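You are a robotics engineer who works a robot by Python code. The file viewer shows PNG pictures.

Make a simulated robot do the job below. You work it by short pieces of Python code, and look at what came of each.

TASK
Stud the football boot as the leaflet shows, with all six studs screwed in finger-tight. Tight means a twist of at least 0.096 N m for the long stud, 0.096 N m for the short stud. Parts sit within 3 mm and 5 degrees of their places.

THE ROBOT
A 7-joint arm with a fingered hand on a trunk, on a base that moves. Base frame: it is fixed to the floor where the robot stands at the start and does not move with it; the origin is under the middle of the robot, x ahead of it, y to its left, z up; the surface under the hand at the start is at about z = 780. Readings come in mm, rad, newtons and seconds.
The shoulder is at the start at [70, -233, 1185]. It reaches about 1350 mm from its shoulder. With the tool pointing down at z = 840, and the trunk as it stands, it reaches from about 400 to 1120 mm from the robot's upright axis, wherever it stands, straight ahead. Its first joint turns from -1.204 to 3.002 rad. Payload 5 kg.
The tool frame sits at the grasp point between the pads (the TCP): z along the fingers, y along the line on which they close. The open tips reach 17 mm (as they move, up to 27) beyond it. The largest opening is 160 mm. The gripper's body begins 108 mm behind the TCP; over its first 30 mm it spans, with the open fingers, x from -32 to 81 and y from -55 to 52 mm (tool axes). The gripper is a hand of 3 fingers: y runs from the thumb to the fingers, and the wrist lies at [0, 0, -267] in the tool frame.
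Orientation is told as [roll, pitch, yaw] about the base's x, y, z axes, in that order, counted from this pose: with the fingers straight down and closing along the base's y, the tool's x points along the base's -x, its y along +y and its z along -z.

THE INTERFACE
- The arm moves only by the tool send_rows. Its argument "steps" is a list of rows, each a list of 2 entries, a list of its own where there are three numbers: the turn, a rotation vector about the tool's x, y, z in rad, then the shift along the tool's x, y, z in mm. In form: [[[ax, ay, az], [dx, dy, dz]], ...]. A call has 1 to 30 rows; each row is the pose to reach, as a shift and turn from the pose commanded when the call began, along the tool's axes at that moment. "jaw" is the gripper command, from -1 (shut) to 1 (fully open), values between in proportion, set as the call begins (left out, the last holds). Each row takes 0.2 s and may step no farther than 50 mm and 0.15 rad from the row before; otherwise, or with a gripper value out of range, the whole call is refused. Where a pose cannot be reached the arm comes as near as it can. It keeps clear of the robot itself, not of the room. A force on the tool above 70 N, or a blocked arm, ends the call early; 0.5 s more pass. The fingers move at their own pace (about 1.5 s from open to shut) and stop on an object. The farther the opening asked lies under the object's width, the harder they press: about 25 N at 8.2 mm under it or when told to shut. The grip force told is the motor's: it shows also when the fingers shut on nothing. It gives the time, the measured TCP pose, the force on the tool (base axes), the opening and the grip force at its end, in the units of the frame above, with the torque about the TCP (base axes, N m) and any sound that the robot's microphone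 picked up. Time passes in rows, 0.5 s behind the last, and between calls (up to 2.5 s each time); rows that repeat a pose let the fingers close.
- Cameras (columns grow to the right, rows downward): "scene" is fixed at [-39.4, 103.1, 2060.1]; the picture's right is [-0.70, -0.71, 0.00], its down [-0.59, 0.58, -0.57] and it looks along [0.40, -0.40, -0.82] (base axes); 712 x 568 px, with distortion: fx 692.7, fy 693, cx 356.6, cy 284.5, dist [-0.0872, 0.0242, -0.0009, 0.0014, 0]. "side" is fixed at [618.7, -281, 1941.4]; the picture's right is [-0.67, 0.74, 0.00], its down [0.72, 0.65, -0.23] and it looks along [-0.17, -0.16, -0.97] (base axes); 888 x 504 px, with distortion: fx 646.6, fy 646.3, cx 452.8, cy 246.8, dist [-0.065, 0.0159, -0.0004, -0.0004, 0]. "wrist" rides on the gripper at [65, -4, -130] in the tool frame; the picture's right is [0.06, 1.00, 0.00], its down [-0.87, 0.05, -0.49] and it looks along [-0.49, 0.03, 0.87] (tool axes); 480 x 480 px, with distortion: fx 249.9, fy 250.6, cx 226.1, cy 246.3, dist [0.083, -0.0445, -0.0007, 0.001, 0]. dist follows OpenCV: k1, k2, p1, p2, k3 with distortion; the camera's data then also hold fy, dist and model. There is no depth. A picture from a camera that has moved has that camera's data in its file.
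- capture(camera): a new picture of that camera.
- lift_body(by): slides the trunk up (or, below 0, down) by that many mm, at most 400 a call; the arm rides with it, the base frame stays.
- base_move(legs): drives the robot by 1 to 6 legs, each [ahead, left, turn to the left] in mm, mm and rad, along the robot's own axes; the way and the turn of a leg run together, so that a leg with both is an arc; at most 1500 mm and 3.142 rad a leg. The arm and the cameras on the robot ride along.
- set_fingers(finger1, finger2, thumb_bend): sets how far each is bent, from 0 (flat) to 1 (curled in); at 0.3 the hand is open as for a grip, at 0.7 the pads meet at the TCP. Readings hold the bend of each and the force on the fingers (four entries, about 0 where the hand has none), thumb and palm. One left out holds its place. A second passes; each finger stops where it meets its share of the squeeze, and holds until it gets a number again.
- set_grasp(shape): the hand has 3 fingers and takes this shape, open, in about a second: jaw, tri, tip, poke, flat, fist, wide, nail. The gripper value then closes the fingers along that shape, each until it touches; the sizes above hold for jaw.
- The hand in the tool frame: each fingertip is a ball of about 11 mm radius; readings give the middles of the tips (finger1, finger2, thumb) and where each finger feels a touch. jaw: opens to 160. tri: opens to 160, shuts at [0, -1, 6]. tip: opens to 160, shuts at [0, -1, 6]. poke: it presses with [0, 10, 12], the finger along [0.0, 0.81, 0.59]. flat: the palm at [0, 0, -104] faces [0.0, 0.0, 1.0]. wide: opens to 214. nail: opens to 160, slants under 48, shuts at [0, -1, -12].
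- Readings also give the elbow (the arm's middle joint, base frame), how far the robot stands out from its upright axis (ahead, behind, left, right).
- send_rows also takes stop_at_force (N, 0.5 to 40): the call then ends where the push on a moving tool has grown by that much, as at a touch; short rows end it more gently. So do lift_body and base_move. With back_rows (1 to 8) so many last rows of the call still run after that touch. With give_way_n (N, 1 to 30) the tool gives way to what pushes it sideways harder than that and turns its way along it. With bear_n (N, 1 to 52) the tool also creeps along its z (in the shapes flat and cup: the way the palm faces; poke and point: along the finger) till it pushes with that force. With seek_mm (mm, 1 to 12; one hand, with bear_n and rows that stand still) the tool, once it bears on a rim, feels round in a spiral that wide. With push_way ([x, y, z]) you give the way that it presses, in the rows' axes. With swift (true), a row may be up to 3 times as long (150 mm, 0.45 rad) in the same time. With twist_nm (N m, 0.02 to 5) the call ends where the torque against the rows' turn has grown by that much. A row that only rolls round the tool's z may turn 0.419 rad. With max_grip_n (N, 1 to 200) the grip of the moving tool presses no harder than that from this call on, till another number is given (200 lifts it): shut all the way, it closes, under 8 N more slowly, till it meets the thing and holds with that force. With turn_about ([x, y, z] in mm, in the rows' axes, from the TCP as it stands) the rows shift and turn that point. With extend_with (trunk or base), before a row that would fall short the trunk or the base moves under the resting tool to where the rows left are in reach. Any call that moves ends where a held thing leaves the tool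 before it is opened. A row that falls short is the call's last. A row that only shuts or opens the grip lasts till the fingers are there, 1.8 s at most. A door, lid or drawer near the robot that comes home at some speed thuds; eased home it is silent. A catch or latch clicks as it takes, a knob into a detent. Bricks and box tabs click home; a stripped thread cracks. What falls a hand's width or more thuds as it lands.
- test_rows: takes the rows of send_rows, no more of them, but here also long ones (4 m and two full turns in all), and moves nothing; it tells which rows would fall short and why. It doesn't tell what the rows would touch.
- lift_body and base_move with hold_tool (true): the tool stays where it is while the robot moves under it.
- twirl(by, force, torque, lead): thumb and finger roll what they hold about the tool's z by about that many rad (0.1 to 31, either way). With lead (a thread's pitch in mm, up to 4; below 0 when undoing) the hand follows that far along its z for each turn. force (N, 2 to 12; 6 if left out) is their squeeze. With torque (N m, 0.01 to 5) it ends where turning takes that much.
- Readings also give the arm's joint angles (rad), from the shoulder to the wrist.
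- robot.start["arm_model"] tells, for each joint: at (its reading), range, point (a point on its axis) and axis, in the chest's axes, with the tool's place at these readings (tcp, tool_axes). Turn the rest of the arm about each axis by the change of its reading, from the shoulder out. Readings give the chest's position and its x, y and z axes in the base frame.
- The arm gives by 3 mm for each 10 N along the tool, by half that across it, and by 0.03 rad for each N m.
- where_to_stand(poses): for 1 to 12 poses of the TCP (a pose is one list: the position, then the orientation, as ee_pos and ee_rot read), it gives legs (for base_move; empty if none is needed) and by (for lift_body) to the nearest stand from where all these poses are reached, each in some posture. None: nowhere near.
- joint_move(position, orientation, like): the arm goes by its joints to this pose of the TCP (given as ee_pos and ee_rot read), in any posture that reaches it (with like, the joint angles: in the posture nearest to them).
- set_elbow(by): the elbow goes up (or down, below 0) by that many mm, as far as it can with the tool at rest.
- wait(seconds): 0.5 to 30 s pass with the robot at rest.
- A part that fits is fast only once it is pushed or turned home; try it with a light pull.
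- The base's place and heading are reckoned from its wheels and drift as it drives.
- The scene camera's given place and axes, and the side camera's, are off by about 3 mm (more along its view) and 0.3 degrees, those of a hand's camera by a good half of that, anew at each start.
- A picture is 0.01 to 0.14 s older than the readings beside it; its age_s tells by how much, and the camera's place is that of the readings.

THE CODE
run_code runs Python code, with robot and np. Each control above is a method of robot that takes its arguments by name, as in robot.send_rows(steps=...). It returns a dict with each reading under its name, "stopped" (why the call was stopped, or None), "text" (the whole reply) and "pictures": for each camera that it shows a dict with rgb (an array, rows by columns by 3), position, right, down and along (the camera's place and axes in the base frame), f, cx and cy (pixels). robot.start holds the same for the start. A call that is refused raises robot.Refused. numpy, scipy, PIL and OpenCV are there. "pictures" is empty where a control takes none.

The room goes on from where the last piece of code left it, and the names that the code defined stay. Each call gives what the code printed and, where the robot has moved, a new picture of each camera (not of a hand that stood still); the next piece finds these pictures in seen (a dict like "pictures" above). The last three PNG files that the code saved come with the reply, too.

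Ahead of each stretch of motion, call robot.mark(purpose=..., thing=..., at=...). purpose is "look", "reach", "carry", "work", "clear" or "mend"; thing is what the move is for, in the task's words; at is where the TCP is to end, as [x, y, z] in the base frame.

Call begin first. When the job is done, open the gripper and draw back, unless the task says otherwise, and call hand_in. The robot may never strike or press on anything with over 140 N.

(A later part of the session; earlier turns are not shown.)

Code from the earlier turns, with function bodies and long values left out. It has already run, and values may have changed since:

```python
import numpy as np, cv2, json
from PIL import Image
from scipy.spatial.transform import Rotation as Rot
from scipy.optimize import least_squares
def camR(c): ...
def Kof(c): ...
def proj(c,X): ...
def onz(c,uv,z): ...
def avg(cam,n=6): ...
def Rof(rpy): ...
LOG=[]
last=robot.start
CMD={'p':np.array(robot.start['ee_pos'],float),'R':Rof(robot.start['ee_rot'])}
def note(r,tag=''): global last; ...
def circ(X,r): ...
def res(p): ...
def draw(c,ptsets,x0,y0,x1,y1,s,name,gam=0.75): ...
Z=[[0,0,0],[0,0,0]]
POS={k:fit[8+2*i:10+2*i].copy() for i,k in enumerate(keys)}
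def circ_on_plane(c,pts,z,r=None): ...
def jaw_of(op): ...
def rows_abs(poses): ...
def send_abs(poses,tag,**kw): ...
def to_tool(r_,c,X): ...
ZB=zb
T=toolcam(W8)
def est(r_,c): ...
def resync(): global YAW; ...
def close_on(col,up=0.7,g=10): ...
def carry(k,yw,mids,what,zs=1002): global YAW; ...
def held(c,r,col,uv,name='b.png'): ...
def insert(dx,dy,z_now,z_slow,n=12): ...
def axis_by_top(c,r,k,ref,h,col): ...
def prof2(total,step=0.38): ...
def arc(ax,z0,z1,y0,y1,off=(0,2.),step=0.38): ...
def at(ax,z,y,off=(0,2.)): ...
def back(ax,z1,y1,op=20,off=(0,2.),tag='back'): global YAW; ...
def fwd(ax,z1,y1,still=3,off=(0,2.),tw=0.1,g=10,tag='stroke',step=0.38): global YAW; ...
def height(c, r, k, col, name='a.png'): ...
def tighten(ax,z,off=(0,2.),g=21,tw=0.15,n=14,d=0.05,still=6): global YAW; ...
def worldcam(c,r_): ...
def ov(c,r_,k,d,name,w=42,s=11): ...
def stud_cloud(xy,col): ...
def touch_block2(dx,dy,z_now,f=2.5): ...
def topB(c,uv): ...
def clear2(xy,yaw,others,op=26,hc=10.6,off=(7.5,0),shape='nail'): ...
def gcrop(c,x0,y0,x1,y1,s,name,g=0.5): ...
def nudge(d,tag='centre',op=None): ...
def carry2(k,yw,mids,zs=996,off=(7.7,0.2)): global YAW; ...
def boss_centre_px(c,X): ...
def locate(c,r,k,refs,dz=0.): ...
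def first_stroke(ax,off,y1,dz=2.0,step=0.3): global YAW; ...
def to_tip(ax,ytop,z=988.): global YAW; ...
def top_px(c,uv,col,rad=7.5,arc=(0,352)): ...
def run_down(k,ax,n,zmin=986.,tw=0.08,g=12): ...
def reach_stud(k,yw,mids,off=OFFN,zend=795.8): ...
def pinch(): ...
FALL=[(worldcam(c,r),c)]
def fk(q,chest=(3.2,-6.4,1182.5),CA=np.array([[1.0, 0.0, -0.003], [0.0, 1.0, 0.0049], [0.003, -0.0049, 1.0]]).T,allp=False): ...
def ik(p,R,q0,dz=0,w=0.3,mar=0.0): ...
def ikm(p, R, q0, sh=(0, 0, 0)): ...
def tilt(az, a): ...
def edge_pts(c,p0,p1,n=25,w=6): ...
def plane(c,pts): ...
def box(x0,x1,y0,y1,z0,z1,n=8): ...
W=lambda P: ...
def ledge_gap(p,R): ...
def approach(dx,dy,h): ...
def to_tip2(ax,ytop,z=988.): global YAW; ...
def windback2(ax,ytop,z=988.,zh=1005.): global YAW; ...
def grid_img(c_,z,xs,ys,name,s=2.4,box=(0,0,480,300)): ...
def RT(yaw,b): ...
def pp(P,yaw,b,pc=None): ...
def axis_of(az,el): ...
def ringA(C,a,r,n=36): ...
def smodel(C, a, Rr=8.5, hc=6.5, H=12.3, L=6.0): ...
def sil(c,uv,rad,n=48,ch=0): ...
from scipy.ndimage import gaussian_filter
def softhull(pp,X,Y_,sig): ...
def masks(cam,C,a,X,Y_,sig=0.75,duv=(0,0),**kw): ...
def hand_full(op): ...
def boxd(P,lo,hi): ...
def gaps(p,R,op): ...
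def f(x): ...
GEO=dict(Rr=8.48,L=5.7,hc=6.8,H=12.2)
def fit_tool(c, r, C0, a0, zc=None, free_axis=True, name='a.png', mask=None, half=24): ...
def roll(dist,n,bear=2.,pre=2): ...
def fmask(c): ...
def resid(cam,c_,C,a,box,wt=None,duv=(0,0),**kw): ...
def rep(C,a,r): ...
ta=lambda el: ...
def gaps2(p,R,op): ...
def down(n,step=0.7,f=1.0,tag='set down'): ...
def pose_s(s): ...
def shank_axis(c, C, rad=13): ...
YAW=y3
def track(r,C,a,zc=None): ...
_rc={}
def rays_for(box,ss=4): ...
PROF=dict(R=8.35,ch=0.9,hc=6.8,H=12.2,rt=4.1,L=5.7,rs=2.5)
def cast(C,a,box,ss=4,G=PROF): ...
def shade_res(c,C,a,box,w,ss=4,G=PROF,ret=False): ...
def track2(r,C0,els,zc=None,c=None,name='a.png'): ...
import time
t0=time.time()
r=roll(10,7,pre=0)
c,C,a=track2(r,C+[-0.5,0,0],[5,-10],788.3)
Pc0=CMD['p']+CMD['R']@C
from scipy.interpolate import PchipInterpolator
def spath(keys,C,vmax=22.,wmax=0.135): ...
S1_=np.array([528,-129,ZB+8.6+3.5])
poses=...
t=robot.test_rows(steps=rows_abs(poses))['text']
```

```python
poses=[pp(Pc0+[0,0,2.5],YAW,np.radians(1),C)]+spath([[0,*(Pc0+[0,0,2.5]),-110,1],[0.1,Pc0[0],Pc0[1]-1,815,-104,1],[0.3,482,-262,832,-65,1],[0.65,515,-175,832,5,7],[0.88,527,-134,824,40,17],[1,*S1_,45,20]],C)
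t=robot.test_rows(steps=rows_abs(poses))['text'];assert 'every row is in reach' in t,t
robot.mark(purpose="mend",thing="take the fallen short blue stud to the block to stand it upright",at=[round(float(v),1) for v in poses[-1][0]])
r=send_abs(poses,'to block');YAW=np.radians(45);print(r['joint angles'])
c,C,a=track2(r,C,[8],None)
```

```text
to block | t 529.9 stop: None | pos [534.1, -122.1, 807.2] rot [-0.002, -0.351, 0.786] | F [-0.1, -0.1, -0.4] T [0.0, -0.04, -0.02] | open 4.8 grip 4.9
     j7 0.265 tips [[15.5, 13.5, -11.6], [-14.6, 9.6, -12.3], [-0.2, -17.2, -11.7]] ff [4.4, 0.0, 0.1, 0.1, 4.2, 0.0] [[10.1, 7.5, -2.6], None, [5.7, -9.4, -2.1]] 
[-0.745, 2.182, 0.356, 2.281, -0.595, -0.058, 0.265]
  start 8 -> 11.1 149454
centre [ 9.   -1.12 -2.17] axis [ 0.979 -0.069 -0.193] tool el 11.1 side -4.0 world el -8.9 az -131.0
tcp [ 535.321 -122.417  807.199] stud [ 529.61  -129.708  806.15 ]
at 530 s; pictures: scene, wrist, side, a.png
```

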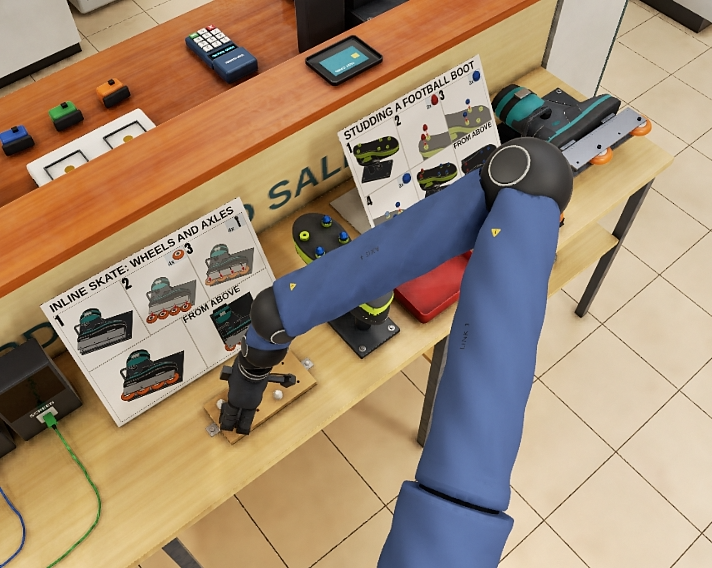

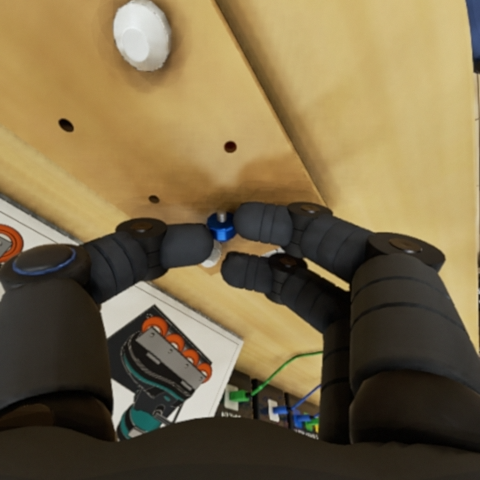

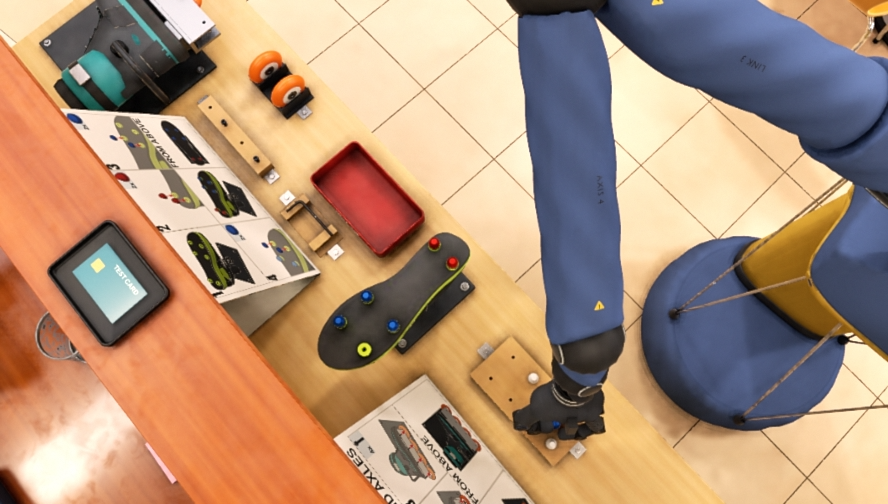

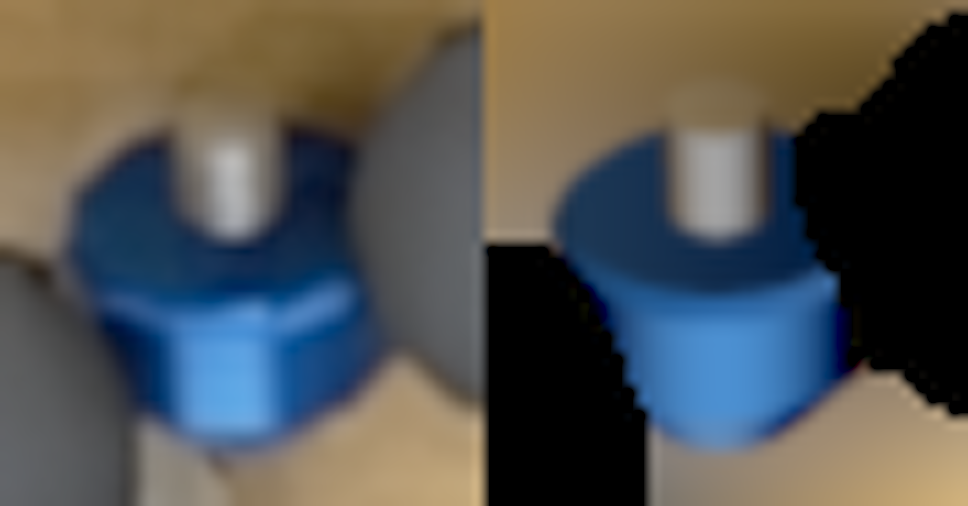

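```python
robot.mark(purpose="mend",thing="roll the fallen short blue stud round in the pinch",at=[round(float(v),1) for v in CMD['p']+[-9.2,-9.2,-3.5]])
dn=CMD['R'].T@[0,0,-1.]
r=note(robot.send_rows(steps=[[[0,0,0],[float(v) for v in dn*h]] for h in (1.8,3.0,3.5)]),'lower')
r=roll(13,9,bear=2.6,pre=2)
c,C,a=track2(r,C,[0,-15],ZB+8.6);print(est(r,c))
```

```text
lower | t 530.7 stop: None | pos [535.6, -121.8, 804.7] rot [0.0, -0.351, 0.783] | F [0.2, 0.5, -0.1] T [-0.01, 0.03, 0.03] | open 4.8 grip 5.1
roll | t 533.3 stop: None | pos [525.9, -129.8, 802.3] rot [0.0, -0.351, 0.783] | F [0.1, 1.8, 2.5] T [-0.06, 0.03, -0.01] | open 4.9 grip 5.2
[[15.6, 13.9, -12.5], [-14.6, 9.6, -12.3], [-0.2, -17.2, -11.7]] [4.8, 0.0, 0.0, 0.0, 6.2, 0.1] [[10.1, 7.3, -2.9], None, [3.5, -8.9, -5.0]]
  start 0 -> 7.7 157868
  start -15 -> -35.3 252098
centre [ 8.53 -1.42 -3.6 ] axis [ 0.984 -0.12  -0.133] tool el 7.7 side -6.9 world el -12.3 az -128.1
tcp [ 526.687 -130.997  802.26 ] stud [ 521.131 -138.523  802.707]
[ 526.687 -130.997  802.26 ]
at 533 s; pictures: scene, wrist, side, a.png
```

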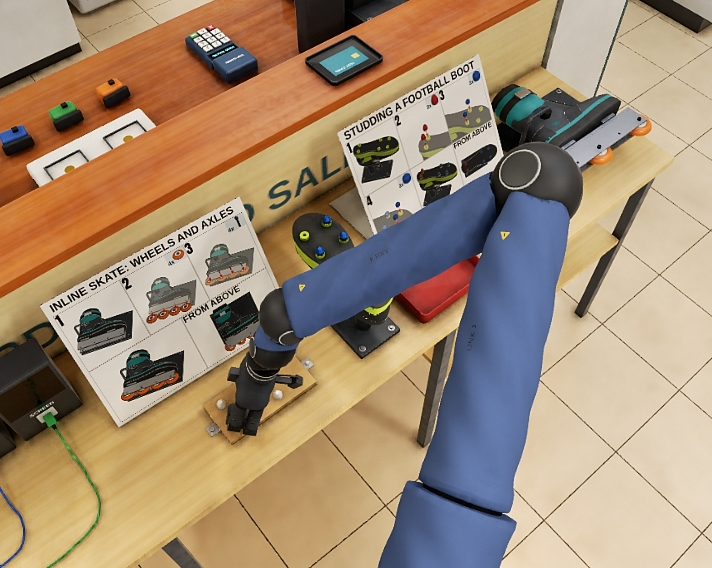

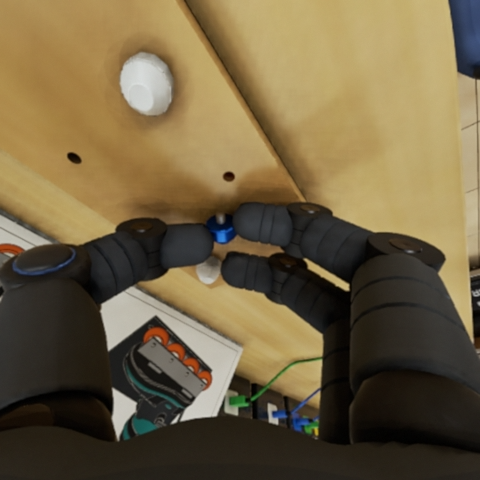

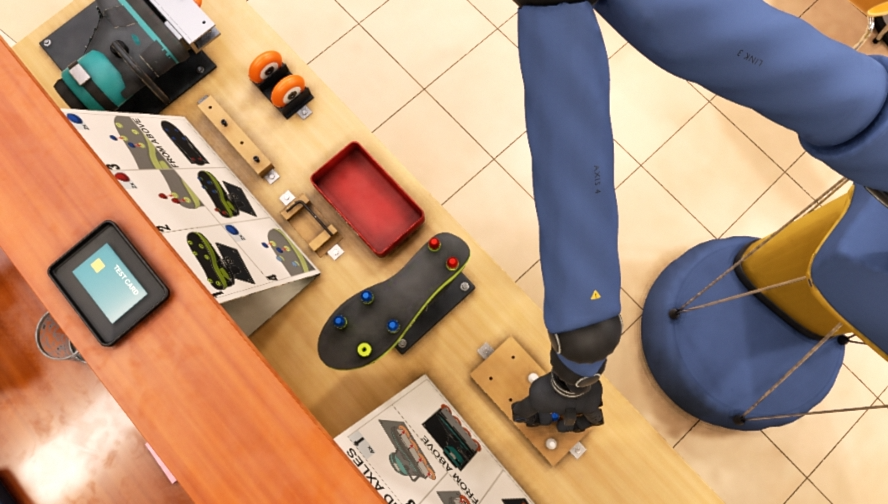

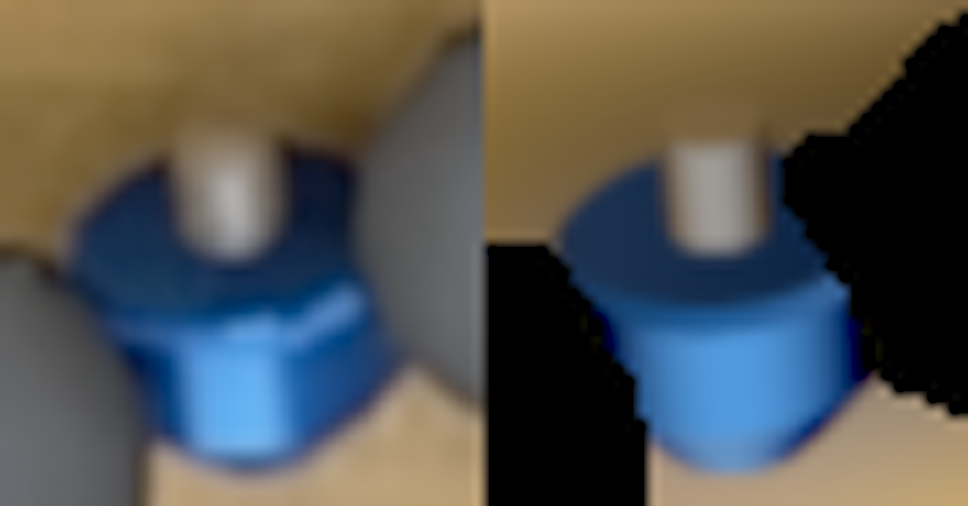

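```python
Ck,ak=C.copy(),a.copy()
im=np.array(Image.open('b.png')).astype(float);print(im.shape)
sm=cv2.resize(255*(im/255)**(1/0.6),(90,80),interpolation=cv2.INTER_AREA);fl=np.full((480,480,3),120.,np.float32);fl[190:270,180:270]=sm
rr=[r_ for tag,r_ in LOG if tag=='tilt'][-1];cc=dict(c);cc['fl']=fl
_=track2(rr,np.array([5.2,0.9,-4.4]),[25,35,45],None,c=cc)
```

```text
(640, 720, 3)
  start 25 -> 34.6 69045
  start 35 -> 34.9 68934
  start 45 -> 36.8 69544
centre [ 5.05  0.78 -4.4 ] axis [ 0.82  -0.016 -0.571] tool el 34.9 side -0.9 world el 8.3 az 81.0
tcp [ 491.737 -227.197  795.11 ] stud [ 493.623 -220.947  796.793]
at 533 s; pictures: a.png
```

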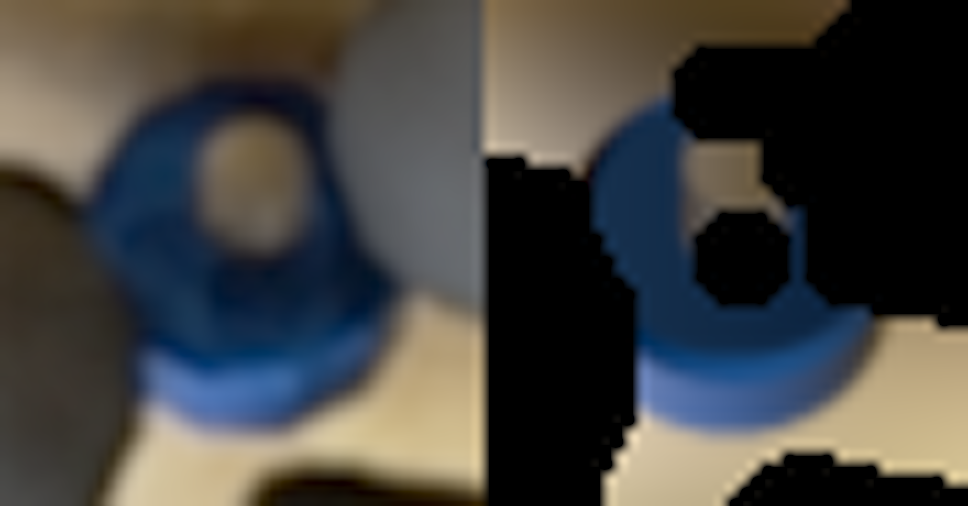

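```python
C,a=Ck.copy(),ak.copy();resync();r=last
cw=worldcam(c,r);hp_=sil(c,(229,177),5.6,ch=1);hx,e_=circ_on_plane(cw,hp_,ZB);print('hole',hx,e_,POS['R2'])
for k,uv,rd in (('B3',(74,158),7),):
    print(k,circ_on_plane(cw,sil(c,uv,rd,ch=1),ZB),POS[k])
HOLE=hx[:2].copy()
C=np.array([8.65,-1.35,-3.3]);a=np.array([0.984,-0.10,-0.145]);a/=np.linalg.norm(a)
b5=np.radians(56);R5=RT(YAW,b5);aw=R5@a;print('el',np.degrees(np.arcsin(aw[2])),'az',np.degrees(np.arctan2(aw[1],aw[0])))
hdir=aw[:2]/np.linalg.norm(aw[:2]);Pt=np.r_[HOLE-5.0*hdir,ZB+12.6+2.0]
Pc0=CMD['p']+CMD['R']@C;print(Pc0,Pt)
poses=spath([[0,*Pc0,45,20],[0.15,*(Pc0[:2]+0.05*(Pt-Pc0)[:2]),ZB+13.5,45,23],[0.7,*(Pc0[:2]+0.8*(Pt-Pc0)[:2]),ZB+17,45,48],[1,*Pt,45,56]],C,wmax=0.09)
print(len(poses),robot.test_rows(steps=rows_abs(poses))['text']);print([gaps2(*q,17) for q in poses[::3]+[poses[-1]]]);print(gaps2(poses[-1][0]-[0,0,2],poses[-1][1],25))
```

```text
commanded [ 525.473 -131.091  801.241] [-0.    -0.349  0.785] 0.26 14 measured [525.9, -129.8, 802.3] [0.0, -0.351, 0.783]
hole [ 501.39  -155.344    2.782] 0.044384744203579705 [ 502.883 -154.648]
B3 (array([ 549.045, -208.638,    2.899]), np.float64(0.14740191722637358)) [ 556.591 -158.576]
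el -47.30335161093343 az -126.53134364835155
[ 519.879 -138.589  801.387] [ 504.366 -151.327  808.707]
9 every row is in reach
fingertips at the last pose, as now bent (base frame): [[486.0, -148.0, 808.0], [501.0, -140.0, 833.0], [514.0, -164.0, 821.0]]
[{'boot': 168, 'plate': 192, 'table': 21, 'block': 7, 'white': 30, 'leaflet': 81, 'body': 92}, {'boot': 116, 'plate': 163, 'table': 23, 'block': 9, 'white': 38, 'leaflet': 89, 'body': 82}, {'boot': 76, 'plate': 136, 'table': 21, 'block': 7, 'white': 27, 'leaflet': 97, 'body': 54}, {'boot': 75, 'plate': 128, 'table': 18, 'block': 4, 'white': 22, 'leaflet': 98, 'body': 39}]
{'boot': 75, 'plate': 128, 'table': 16, 'block': 2, 'white': 21, 'leaflet': 94, 'body': 37}
at 533 s; pictures: scene, wrist, side
```

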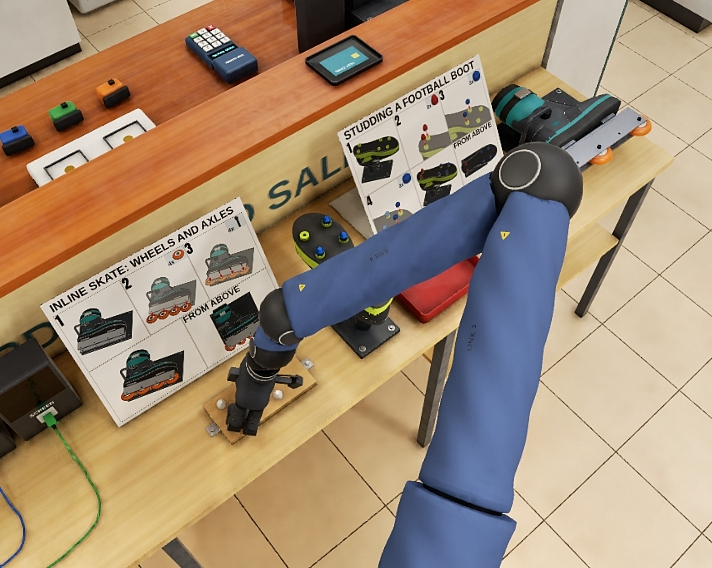

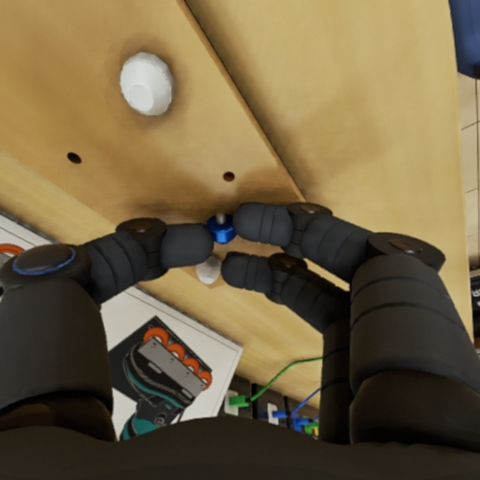

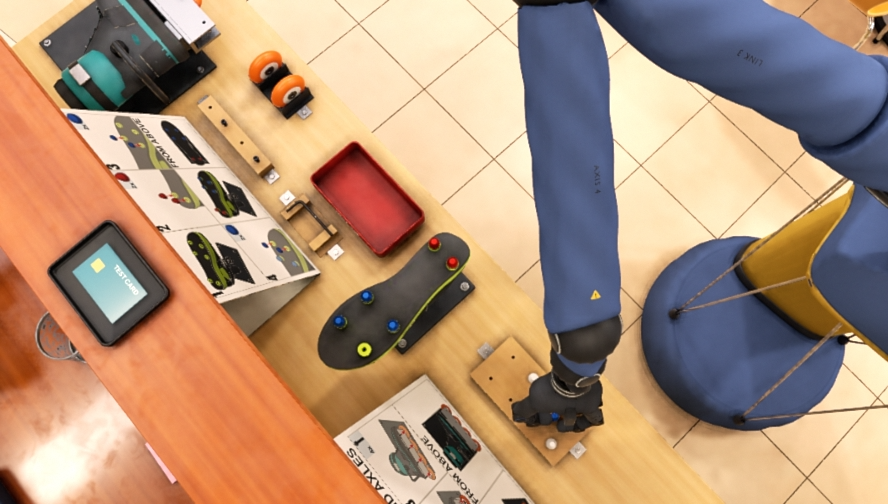

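```python
robot.mark(purpose="mend",thing="set the fallen short blue stud down shank first at a free hole",at=[round(float(v),1) for v in poses[-1][0]-[0,0,2]])
r=send_abs(poses,'tilt over hole');print(r['joint angles'])
c,C2,a2=track2(r,C,[8],None);cw=worldcam(c,r)
draw(c,[(proj(cw,circ(np.r_[HOLE,ZB],2.8)),(255,0,255)),(proj(T,smodel(C2,a2,**GEO)['s']),(255,0,0))],180,180,270,260,11,'b.png',0.6)
```

```text
tilt over hole | t 535.8 stop: None | pos [508.0, -144.7, 813.5] rot [0.011, -0.974, 0.777] | F [-0.1, -0.2, 0.7] T [-0.02, 0.01, -0.03] | open 5.0 grip 4.9
     j7 -0.394 tips [[15.6, 13.9, -12.5], [-14.6, 9.6, -12.3], [-0.2, -17.2, -11.7]] ff [4.4, 0.0, 0.0, 0.1, 5.5, 0.0] [[9.7, 6.5, -2.8], None, [4.2, -8.7, -4.1]] 
[-0.579, 1.255, 0.367, 2.314, -0.634, -0.047, -0.394]
  start 8 -> 14.4 221470
centre [ 8.11 -1.47 -3.3 ] axis [ 0.962 -0.111 -0.248] tool el 14.4 side -6.4 world el -41.1 az -126.8
tcp [ 508.134 -144.747  813.224] stud [ 504.004 -150.922  808.361]
at 536 s; pictures: scene, wrist, side, a.png, b.png
```

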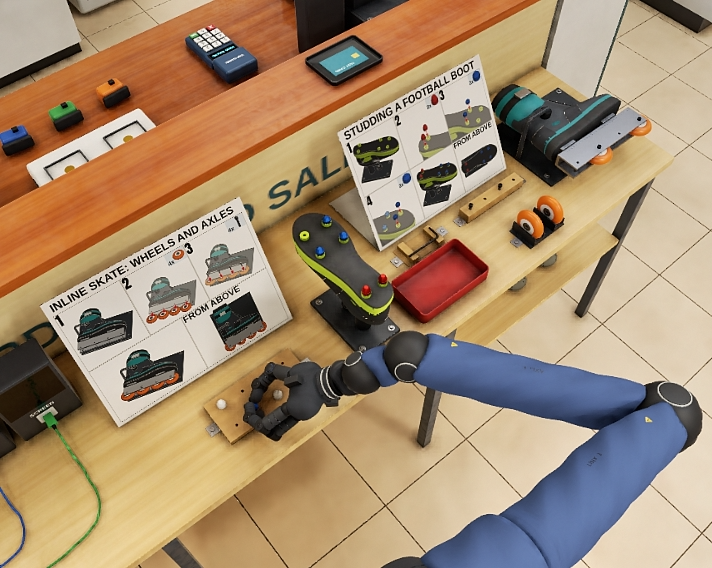

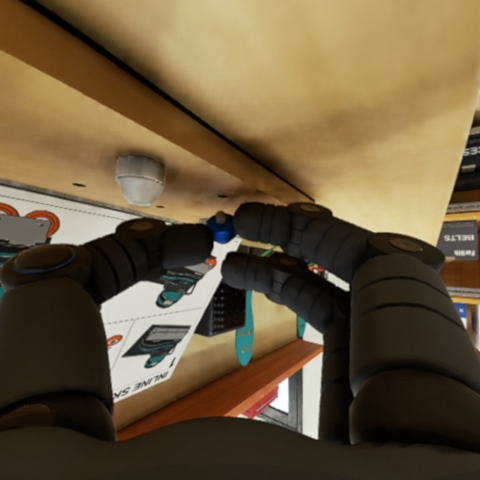

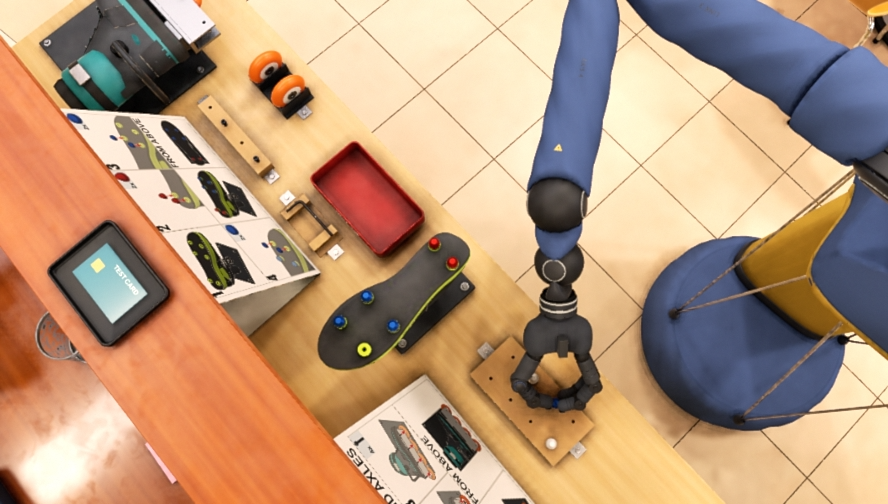

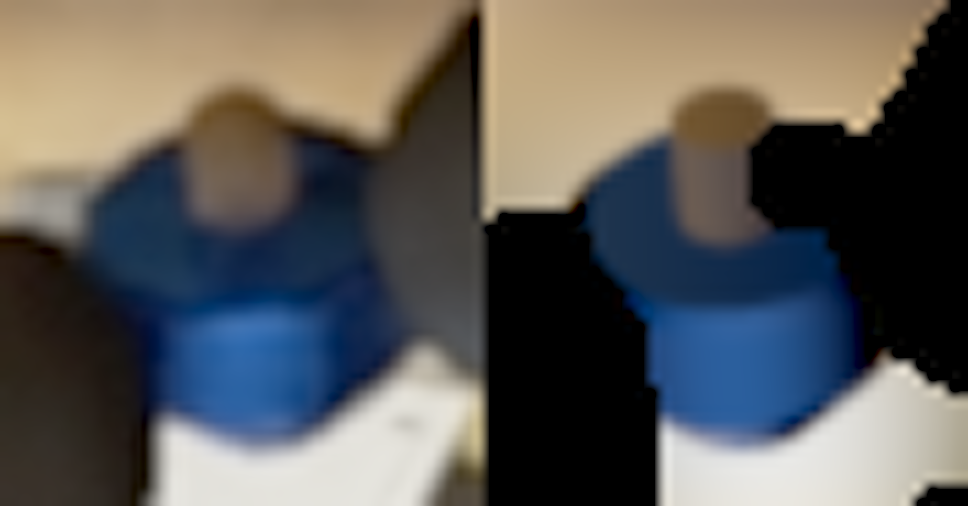

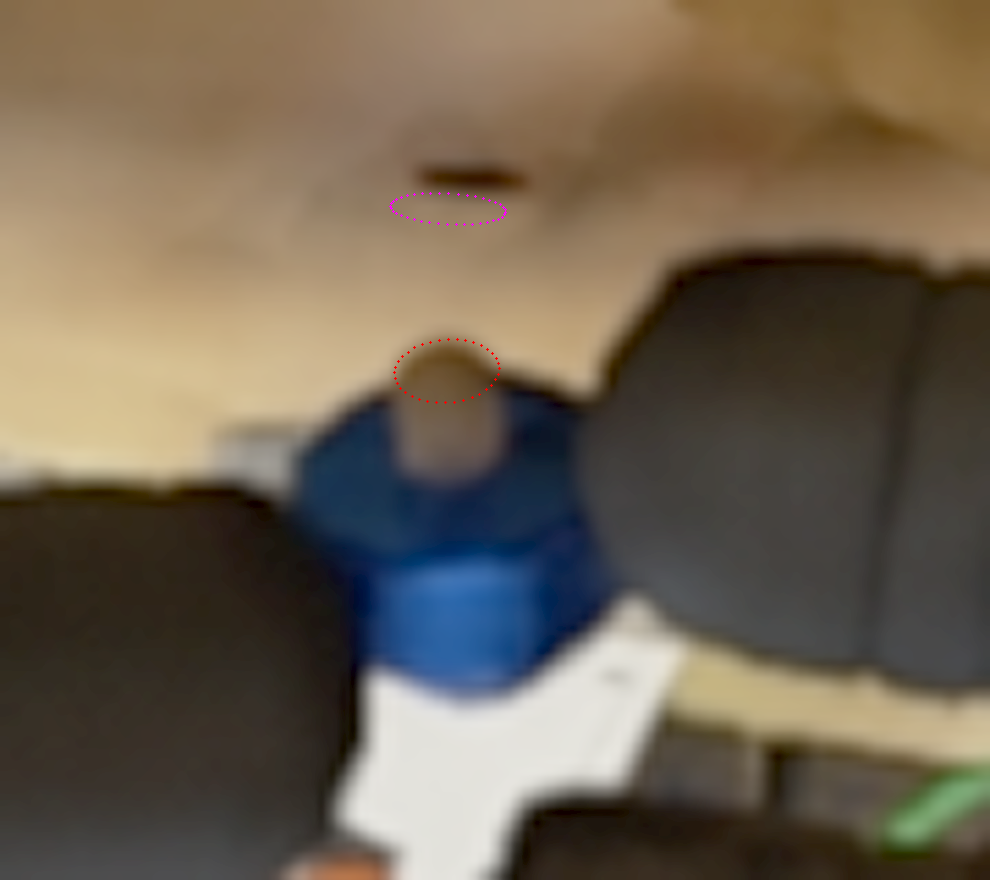

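```python
def dark(c,uv,wx=9,wy=4):
    u=np.round(uv).astype(int);Y_,X=np.mgrid[u[1]-wy:u[1]+wy+1,u[0]-wx:u[0]+wx+1];g=c['fl'][Y_,X,0]
    rim=np.ones(g.shape,bool);rim[1:-1,1:-1]=False;A=np.stack([np.ones(g.shape),X-u[0],Y_-u[1]],-1);bg=A@np.linalg.lstsq(A[rim],g[rim],rcond=None)[0]
    w=np.clip(1-g/bg-0.12,0,1);return np.array([(X*w).sum(),(Y_*w).sum()])/w.sum()
HP={}
for k in ('R2','B3','B2','B4'):
    q=[]
    for cw_,c_ in FALL[3:5]:
        if k=='B4' and c_ is FALL[3][1]: q.append(np.array([np.nan]*2));continue
        u=dark(c_,proj(cw_,np.r_[POS[k],ZB])[0],6,6);u=dark(c_,u,5,5);q.append(onz(cw_,u,ZB)[:2])
    HP[k]=np.array(q)
rel={k:np.nanmean(HP[k]-HP['R2'],0) for k in HP};print({k:(HP[k]-HP['R2']).round(2).tolist() for k in HP})
obs={k:dark(c,dark(c,u)) for k,u in (('R2',(222.5,195.7)),('B3',(160,206)),('B2',(79,185)))};print(obs)
Rw=Rof(r['ee_rot'])
def f(t): return np.concatenate([proj(T,t+Rw.T@np.r_[rel[k],0])[0]-obs[k] for k in obs])
s=least_squares(f,to_tool(r,c,np.r_[HOLE,ZB]));print(s.x,s.fun.round(2),to_tool(r,c,np.r_[HOLE,ZB]))
Cn=np.array([8.3,-1.45,-3.3]);d=Rw@(s.x-Cn);print('hole from stud centre: ahead',d[:2]@hdir,'left',np.cross(np.r_[hdir,0],d)[2],'z',d[2])
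```

```text
{'R2': [[0.0, 0.0], [0.0, 0.0]], 'B3': [[53.27, -4.96], [53.31, -5.05]], 'B2': [[48.63, -54.09], [48.6, -54.37]], 'B4': [[nan, nan], [4.62, 49.18]]}
{'R2': array([222.92, 195.83]), 'B3': array([159.894, 206.469]), 'B2': array([ 78.382, 184.572])}
[23.696 -1.447  2.316] [ 0.04 -0.03 -0.09  0.05  0.03 -0.01] [22.691 -2.834  0.59 ]
hole from stud centre: ahead 3.948538849712792 left -0.6874382162882613 z -15.890259212295645
at 536 s; pictures: none, as the robot has not moved
```

```python
Pc0=CMD['p']+CMD['R']@Cn;lft=np.array([-hdir[1],hdir[0]]);dv=np.r_[-1.0*hdir-0.6*lft,-2.9]
poses=[pp(Pc0+dv*s,YAW,b5+np.radians(3)*min(1,1.5*s),Cn) for s in (0.3,0.65,0.9,1)]
r=send_abs(poses,'lower',stop_at_force=2.0)
c=avg('wrist',6);Rw=Rof(r['ee_rot']);t0=to_tool(r,c,np.r_[HOLE,ZB-1.6])+[0,1.2,0]
obs={k:dark(c,dark(c,proj(T,t0+Rw.T@np.r_[rel[k],0])[0]),8,3) for k in ('R2','B3','B2')};print(obs)
s=least_squares(f,t0);d=Rw@(s.x-Cn);print(s.fun.round(2),'hole from stud centre: ahead',d[:2]@hdir,'left',np.cross(np.r_[hdir,0],d)[2],'z',d[2])
draw(c,[(np.array(list(obs.values())),(255,0,255))],60,160,290,270,5,'b.png',0.6)
```

```text
lower | t 537.0 stop: None | pos [509.6, -142.9, 812.0] rot [0.005, -1.029, 0.78] | F [0.6, -0.2, -0.1] T [0.02, 0.0, 0.01] | open 4.9 grip 4.1
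     j7 -0.449 tips [[14.7, 13.9, -10.4], [-14.6, 9.6, -12.3], [0.5, -16.9, -12.7]] ff [4.5, 0.1, 0.1, 0.0, 5.6, 0.0] [[9.8, 6.8, -3.9], None, [4.4, -8.6, -3.0]] 
{'R2': array([220.965, 199.976]), 'B3': array([157.192, 206.657]), 'B2': array([ 73.645, 188.354])}
[-0.14 -0.26  0.31  0.11 -0.11  0.16] hole from stud centre: ahead 5.4406129115153545 left 0.19551400251218665 z -13.45866709682101
at 537 s; pictures: scene, wrist, side, b.png
```

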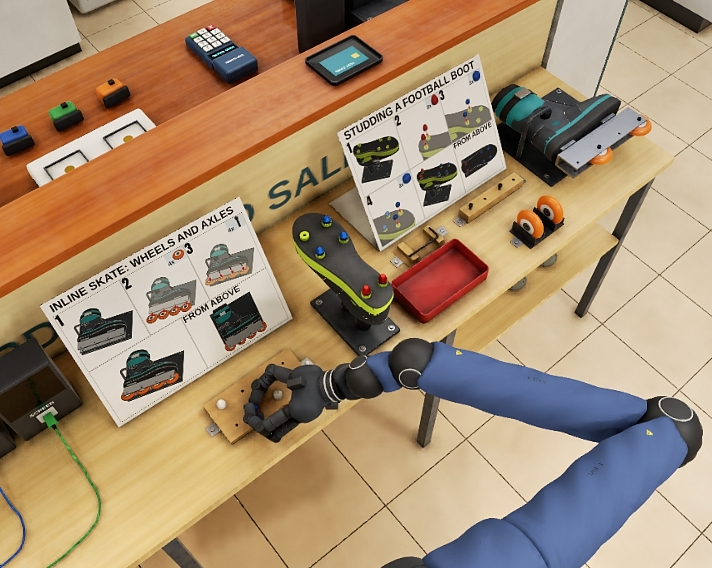

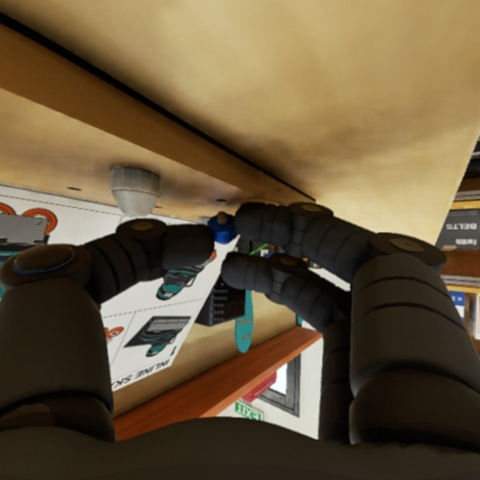

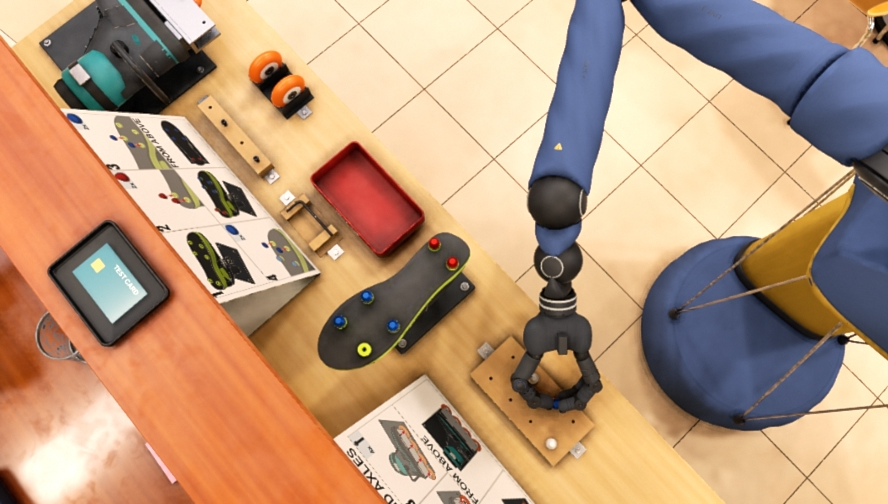

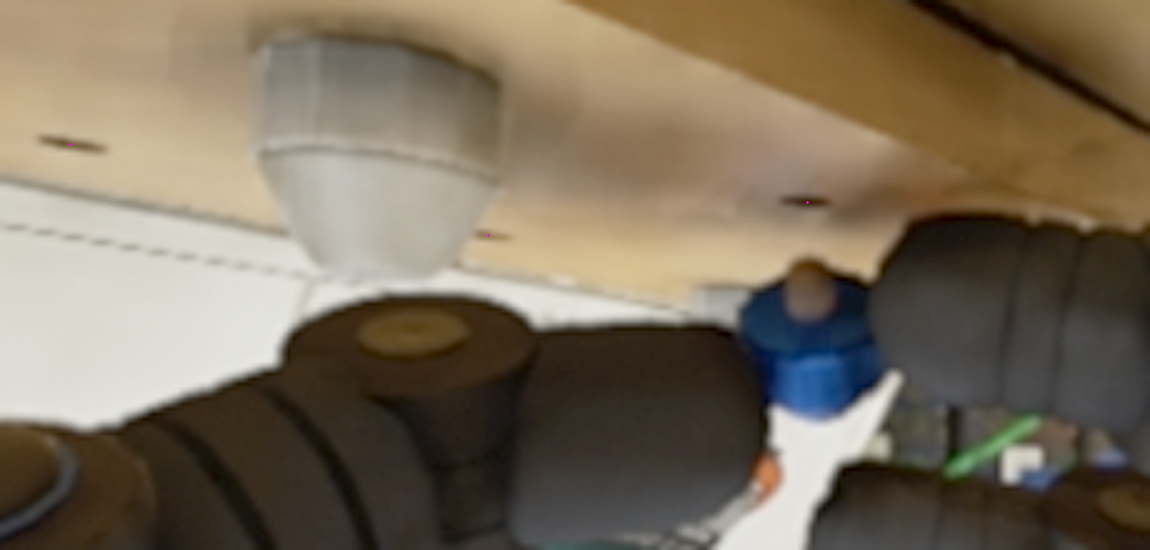

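```python
r=note(robot.send_rows(steps=[Z]*3,jaw=jaw_of(26)),'open');print(r['fingertips'],r['finger forces'],r.get('sound'))
c=avg('wrist',6);gcrop(c,175,165,275,255,10,'b.png',0.6)
cd=avg('side',8);gcrop(cd,535,385,580,425,20,'a.png',0.6)
```

```text
open | t 539.0 stop: None | pos [509.5, -143.2, 811.9] rot [0.005, -1.03, 0.779] | F [-0.3, -0.9, 1.5] T [0.0, 0.04, -0.01] | open 26.8 grip 0.1
[[15.7, 24.8, -12.6], [-15.0, 23.7, -10.9], [0.4, -26.6, -12.9]] [1.1, 0.1, 0.0, 0.0, 0.0, 0.0] None
at 539 s; pictures: scene, wrist, side, b.png, a.png
```

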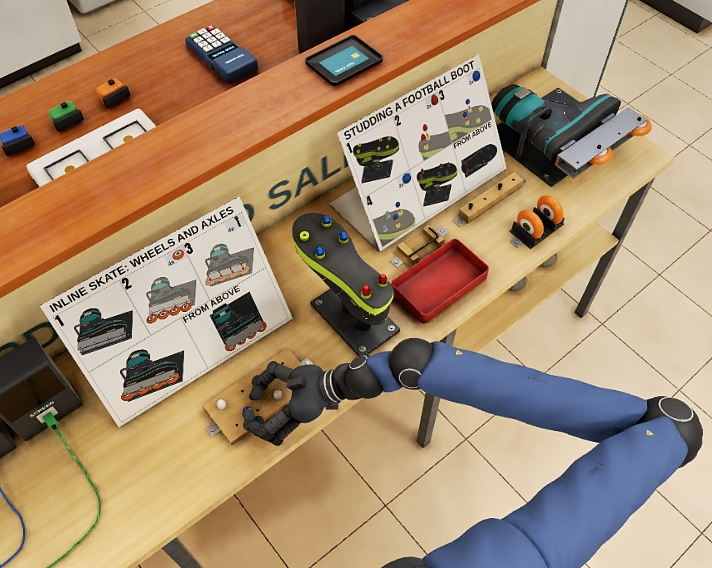

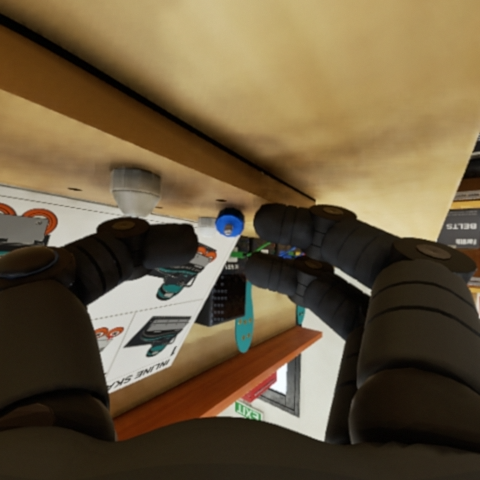

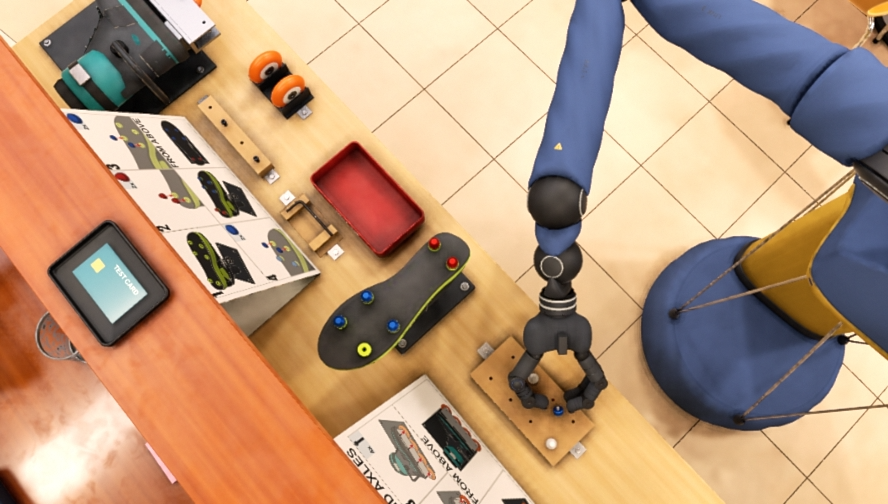

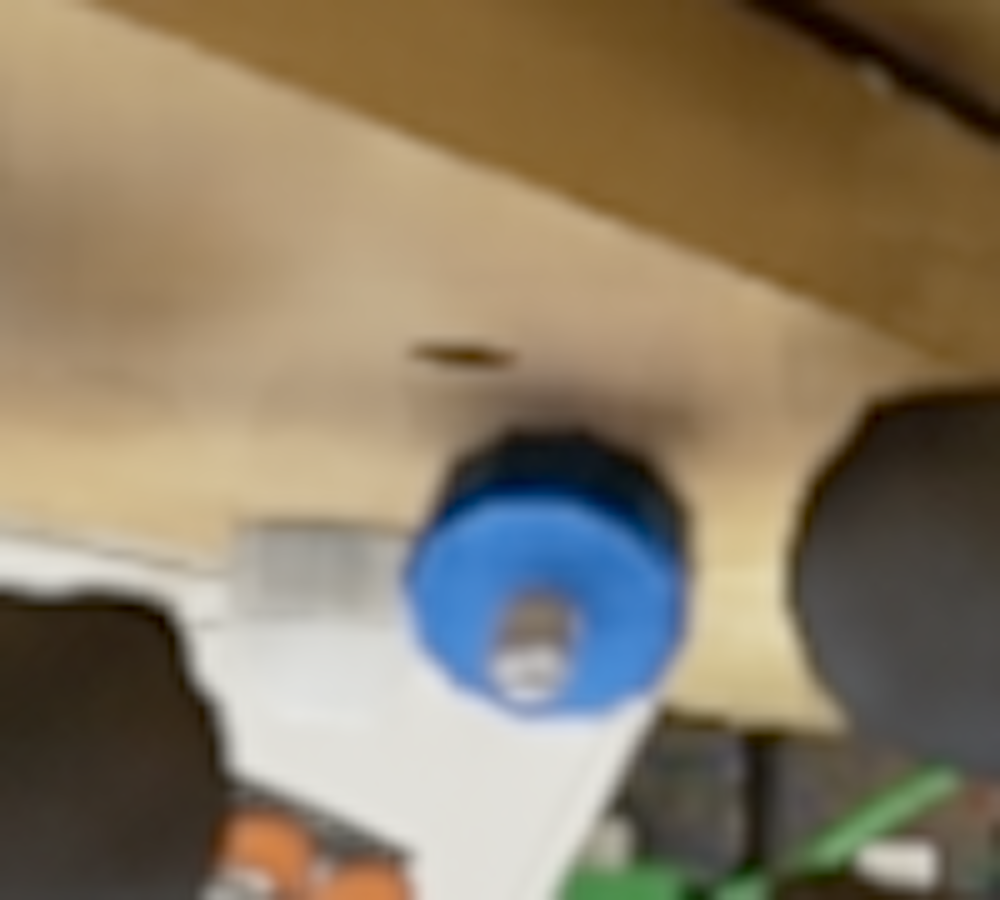

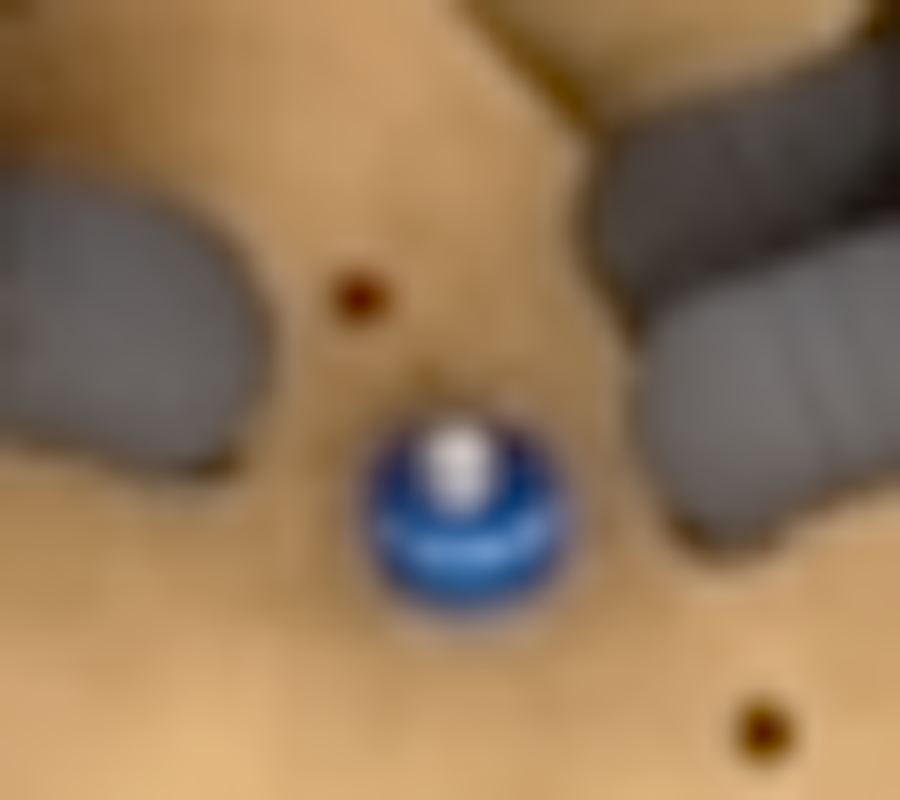

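```python
resync();r=last
px=lambda x,y:(535+x/20-0.5,385+y/20-0.5)
h2=onz(cd,px(360,297),ZB);h4=onz(cd,px(763,733),ZB);sc=onz(cd,px(467,510),ZB+8.4);st=onz(cd,px(460,455),ZB+8.4+6.8)
print(h4-h2,rel['B4'],sc-h2,np.degrees(np.arctan2(*(st-sc)[1::-1])))
Sw=np.r_[HOLE+(sc-h2)[:2],ZB+8.4];print(Sw)
Ct=to_tool(r,c,Sw-[0,0,1.6])+[0,1.2,0];print(Ct,proj(T,Ct))
_=track2(r,Ct,[104],None,c=c)
```

```text
commanded [ 508.58  -143.997  811.35 ] [ 0.    -1.029  0.784] 0.28 14 measured [509.5, -143.2, 811.9] [0.005, -1.03, 0.779]
[ 4.831 49.927  0.   ] [ 4.625 49.179] [ 8.374 17.57   8.4  ] -119.80558332496551
[ 509.764 -137.774  802.507]
[7.409 5.073 8.813] [[232.437 219.598]]
  start 104 -> 101.5 466966
centre [5.45 3.62 8.81] axis [-0.198 -0.116 -0.973] tool el 101.5 side -6.7 world el 42.1 az -126.0
tcp [ 509.866 -143.179  811.786] stud [ 510.664 -137.247  802.587]
at 539 s; pictures: scene, wrist, side, a.png
```

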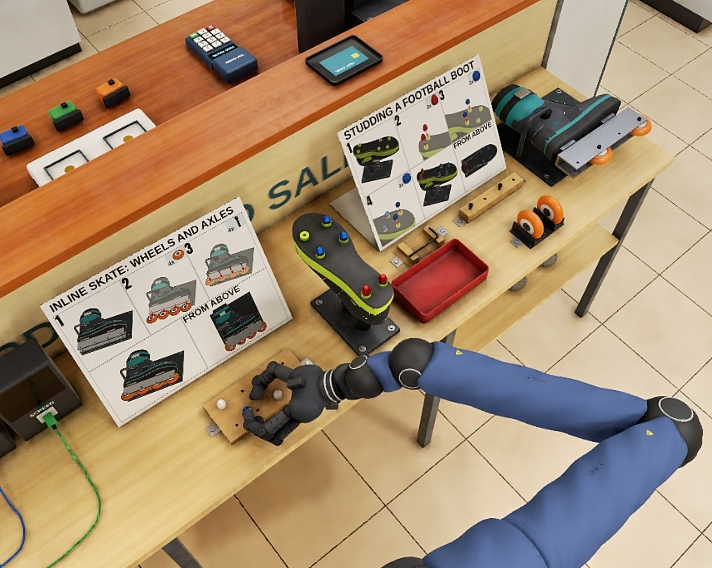

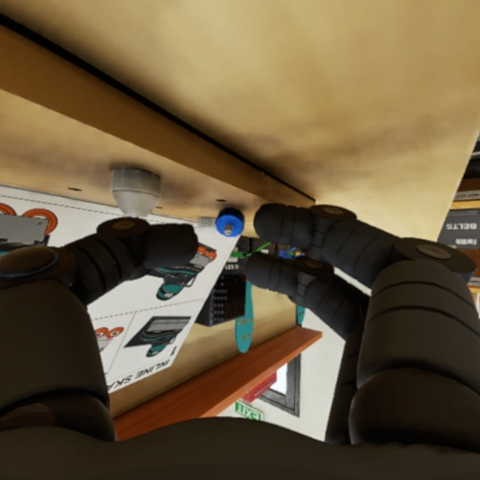

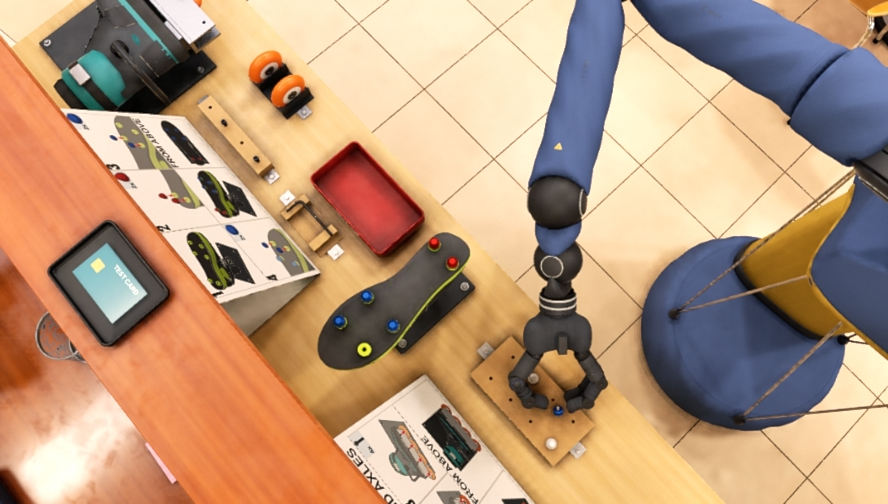

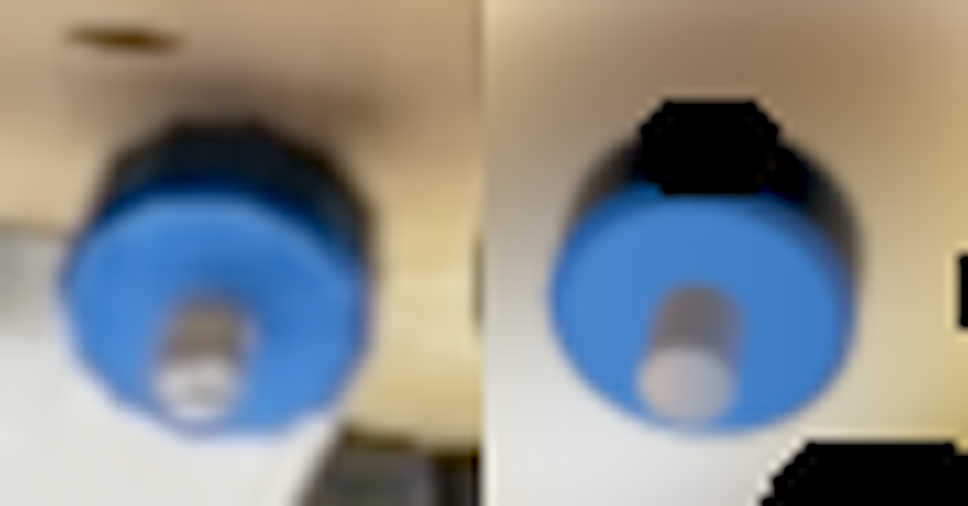

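```python
Sw=np.array([510.1,-137.6,ZB+8.3]);C0=CMD['R'].T@(Sw-[0.8,0.6,0.3]-CMD['p']);Cb=np.array([9.2,-0.3,-1.6]);y6,b6=np.radians(56),np.radians(-11)
ss=np.cumsum([0.3,0.7]+[1]*8+[0.7,0.3]);ss/=ss[-1];poses=[]
for s_ in ss:
    Cs=C0+(Cb-C0)*[s_,min(1,2.5*s_),s_];lift=np.interp(s_,[0,0.03,0.15,0.75,1],[0,1.2,3.5,3.5,1.0])
    poses.append(pp(Sw+[0,0,lift]-np.array([0.8,0.6,0.3])*(1-s_),np.radians(45)+(y6-np.radians(45))*s_,np.radians(59)+(b6-np.radians(59))*s_,Cs))
print([(gaps(*q,27)['block'],gaps(*q,27)['white']) for q in poses]);t=robot.test_rows(steps=rows_abs(poses))['text'];assert 'every row is in reach' in t,t
robot.mark(purpose="mend",thing="pinch the fallen short blue stud anew",at=[round(float(v),1) for v in poses[-1][0]-[0,0,1]])
r=send_abs(poses,'swing',jaw=jaw_of(25));YAW=y6;print(r['joint angles'])
c,C,a=track2(r,Cb+[0,0,1],[34],ZB+8.0)
```

```text
[(2, 23), (5, 27), (8, 31), (10, 35), (11, 39), (12, 39), (13, 36), (13, 32), (12, 29), (9, 25), (6, 23), (4, 22)]
swing | t 542.1 stop: None | pos [514.2, -130.3, 800.5] rot [0.004, 0.186, 0.981] | F [-0.3, -0.8, 0.3] T [0.04, 0.0, 0.0] | open 25.3 grip 0.1
     j7 0.286 tips [[14.4, 23.0, -11.5], [-15.0, 23.7, -10.9], [1.1, -24.7, -13.3]] ff [0.0, 0.0, 0.0, 0.0, 0.0, 0.0] None 
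[-0.929, 2.485, 0.583, 2.159, -1.033, 0.19, 0.286]
  start 34 -> 40.9 264002
centre [9.82 0.05 0.  ] axis [ 0.755 -0.038 -0.654] tool el 40.9 side -2.2 world el 51.5 az -120.0
tcp [ 515.067 -129.945  800.291] stud [ 509.66  -137.937  802.107]
at 542 s; pictures: scene, wrist, side, a.png
```

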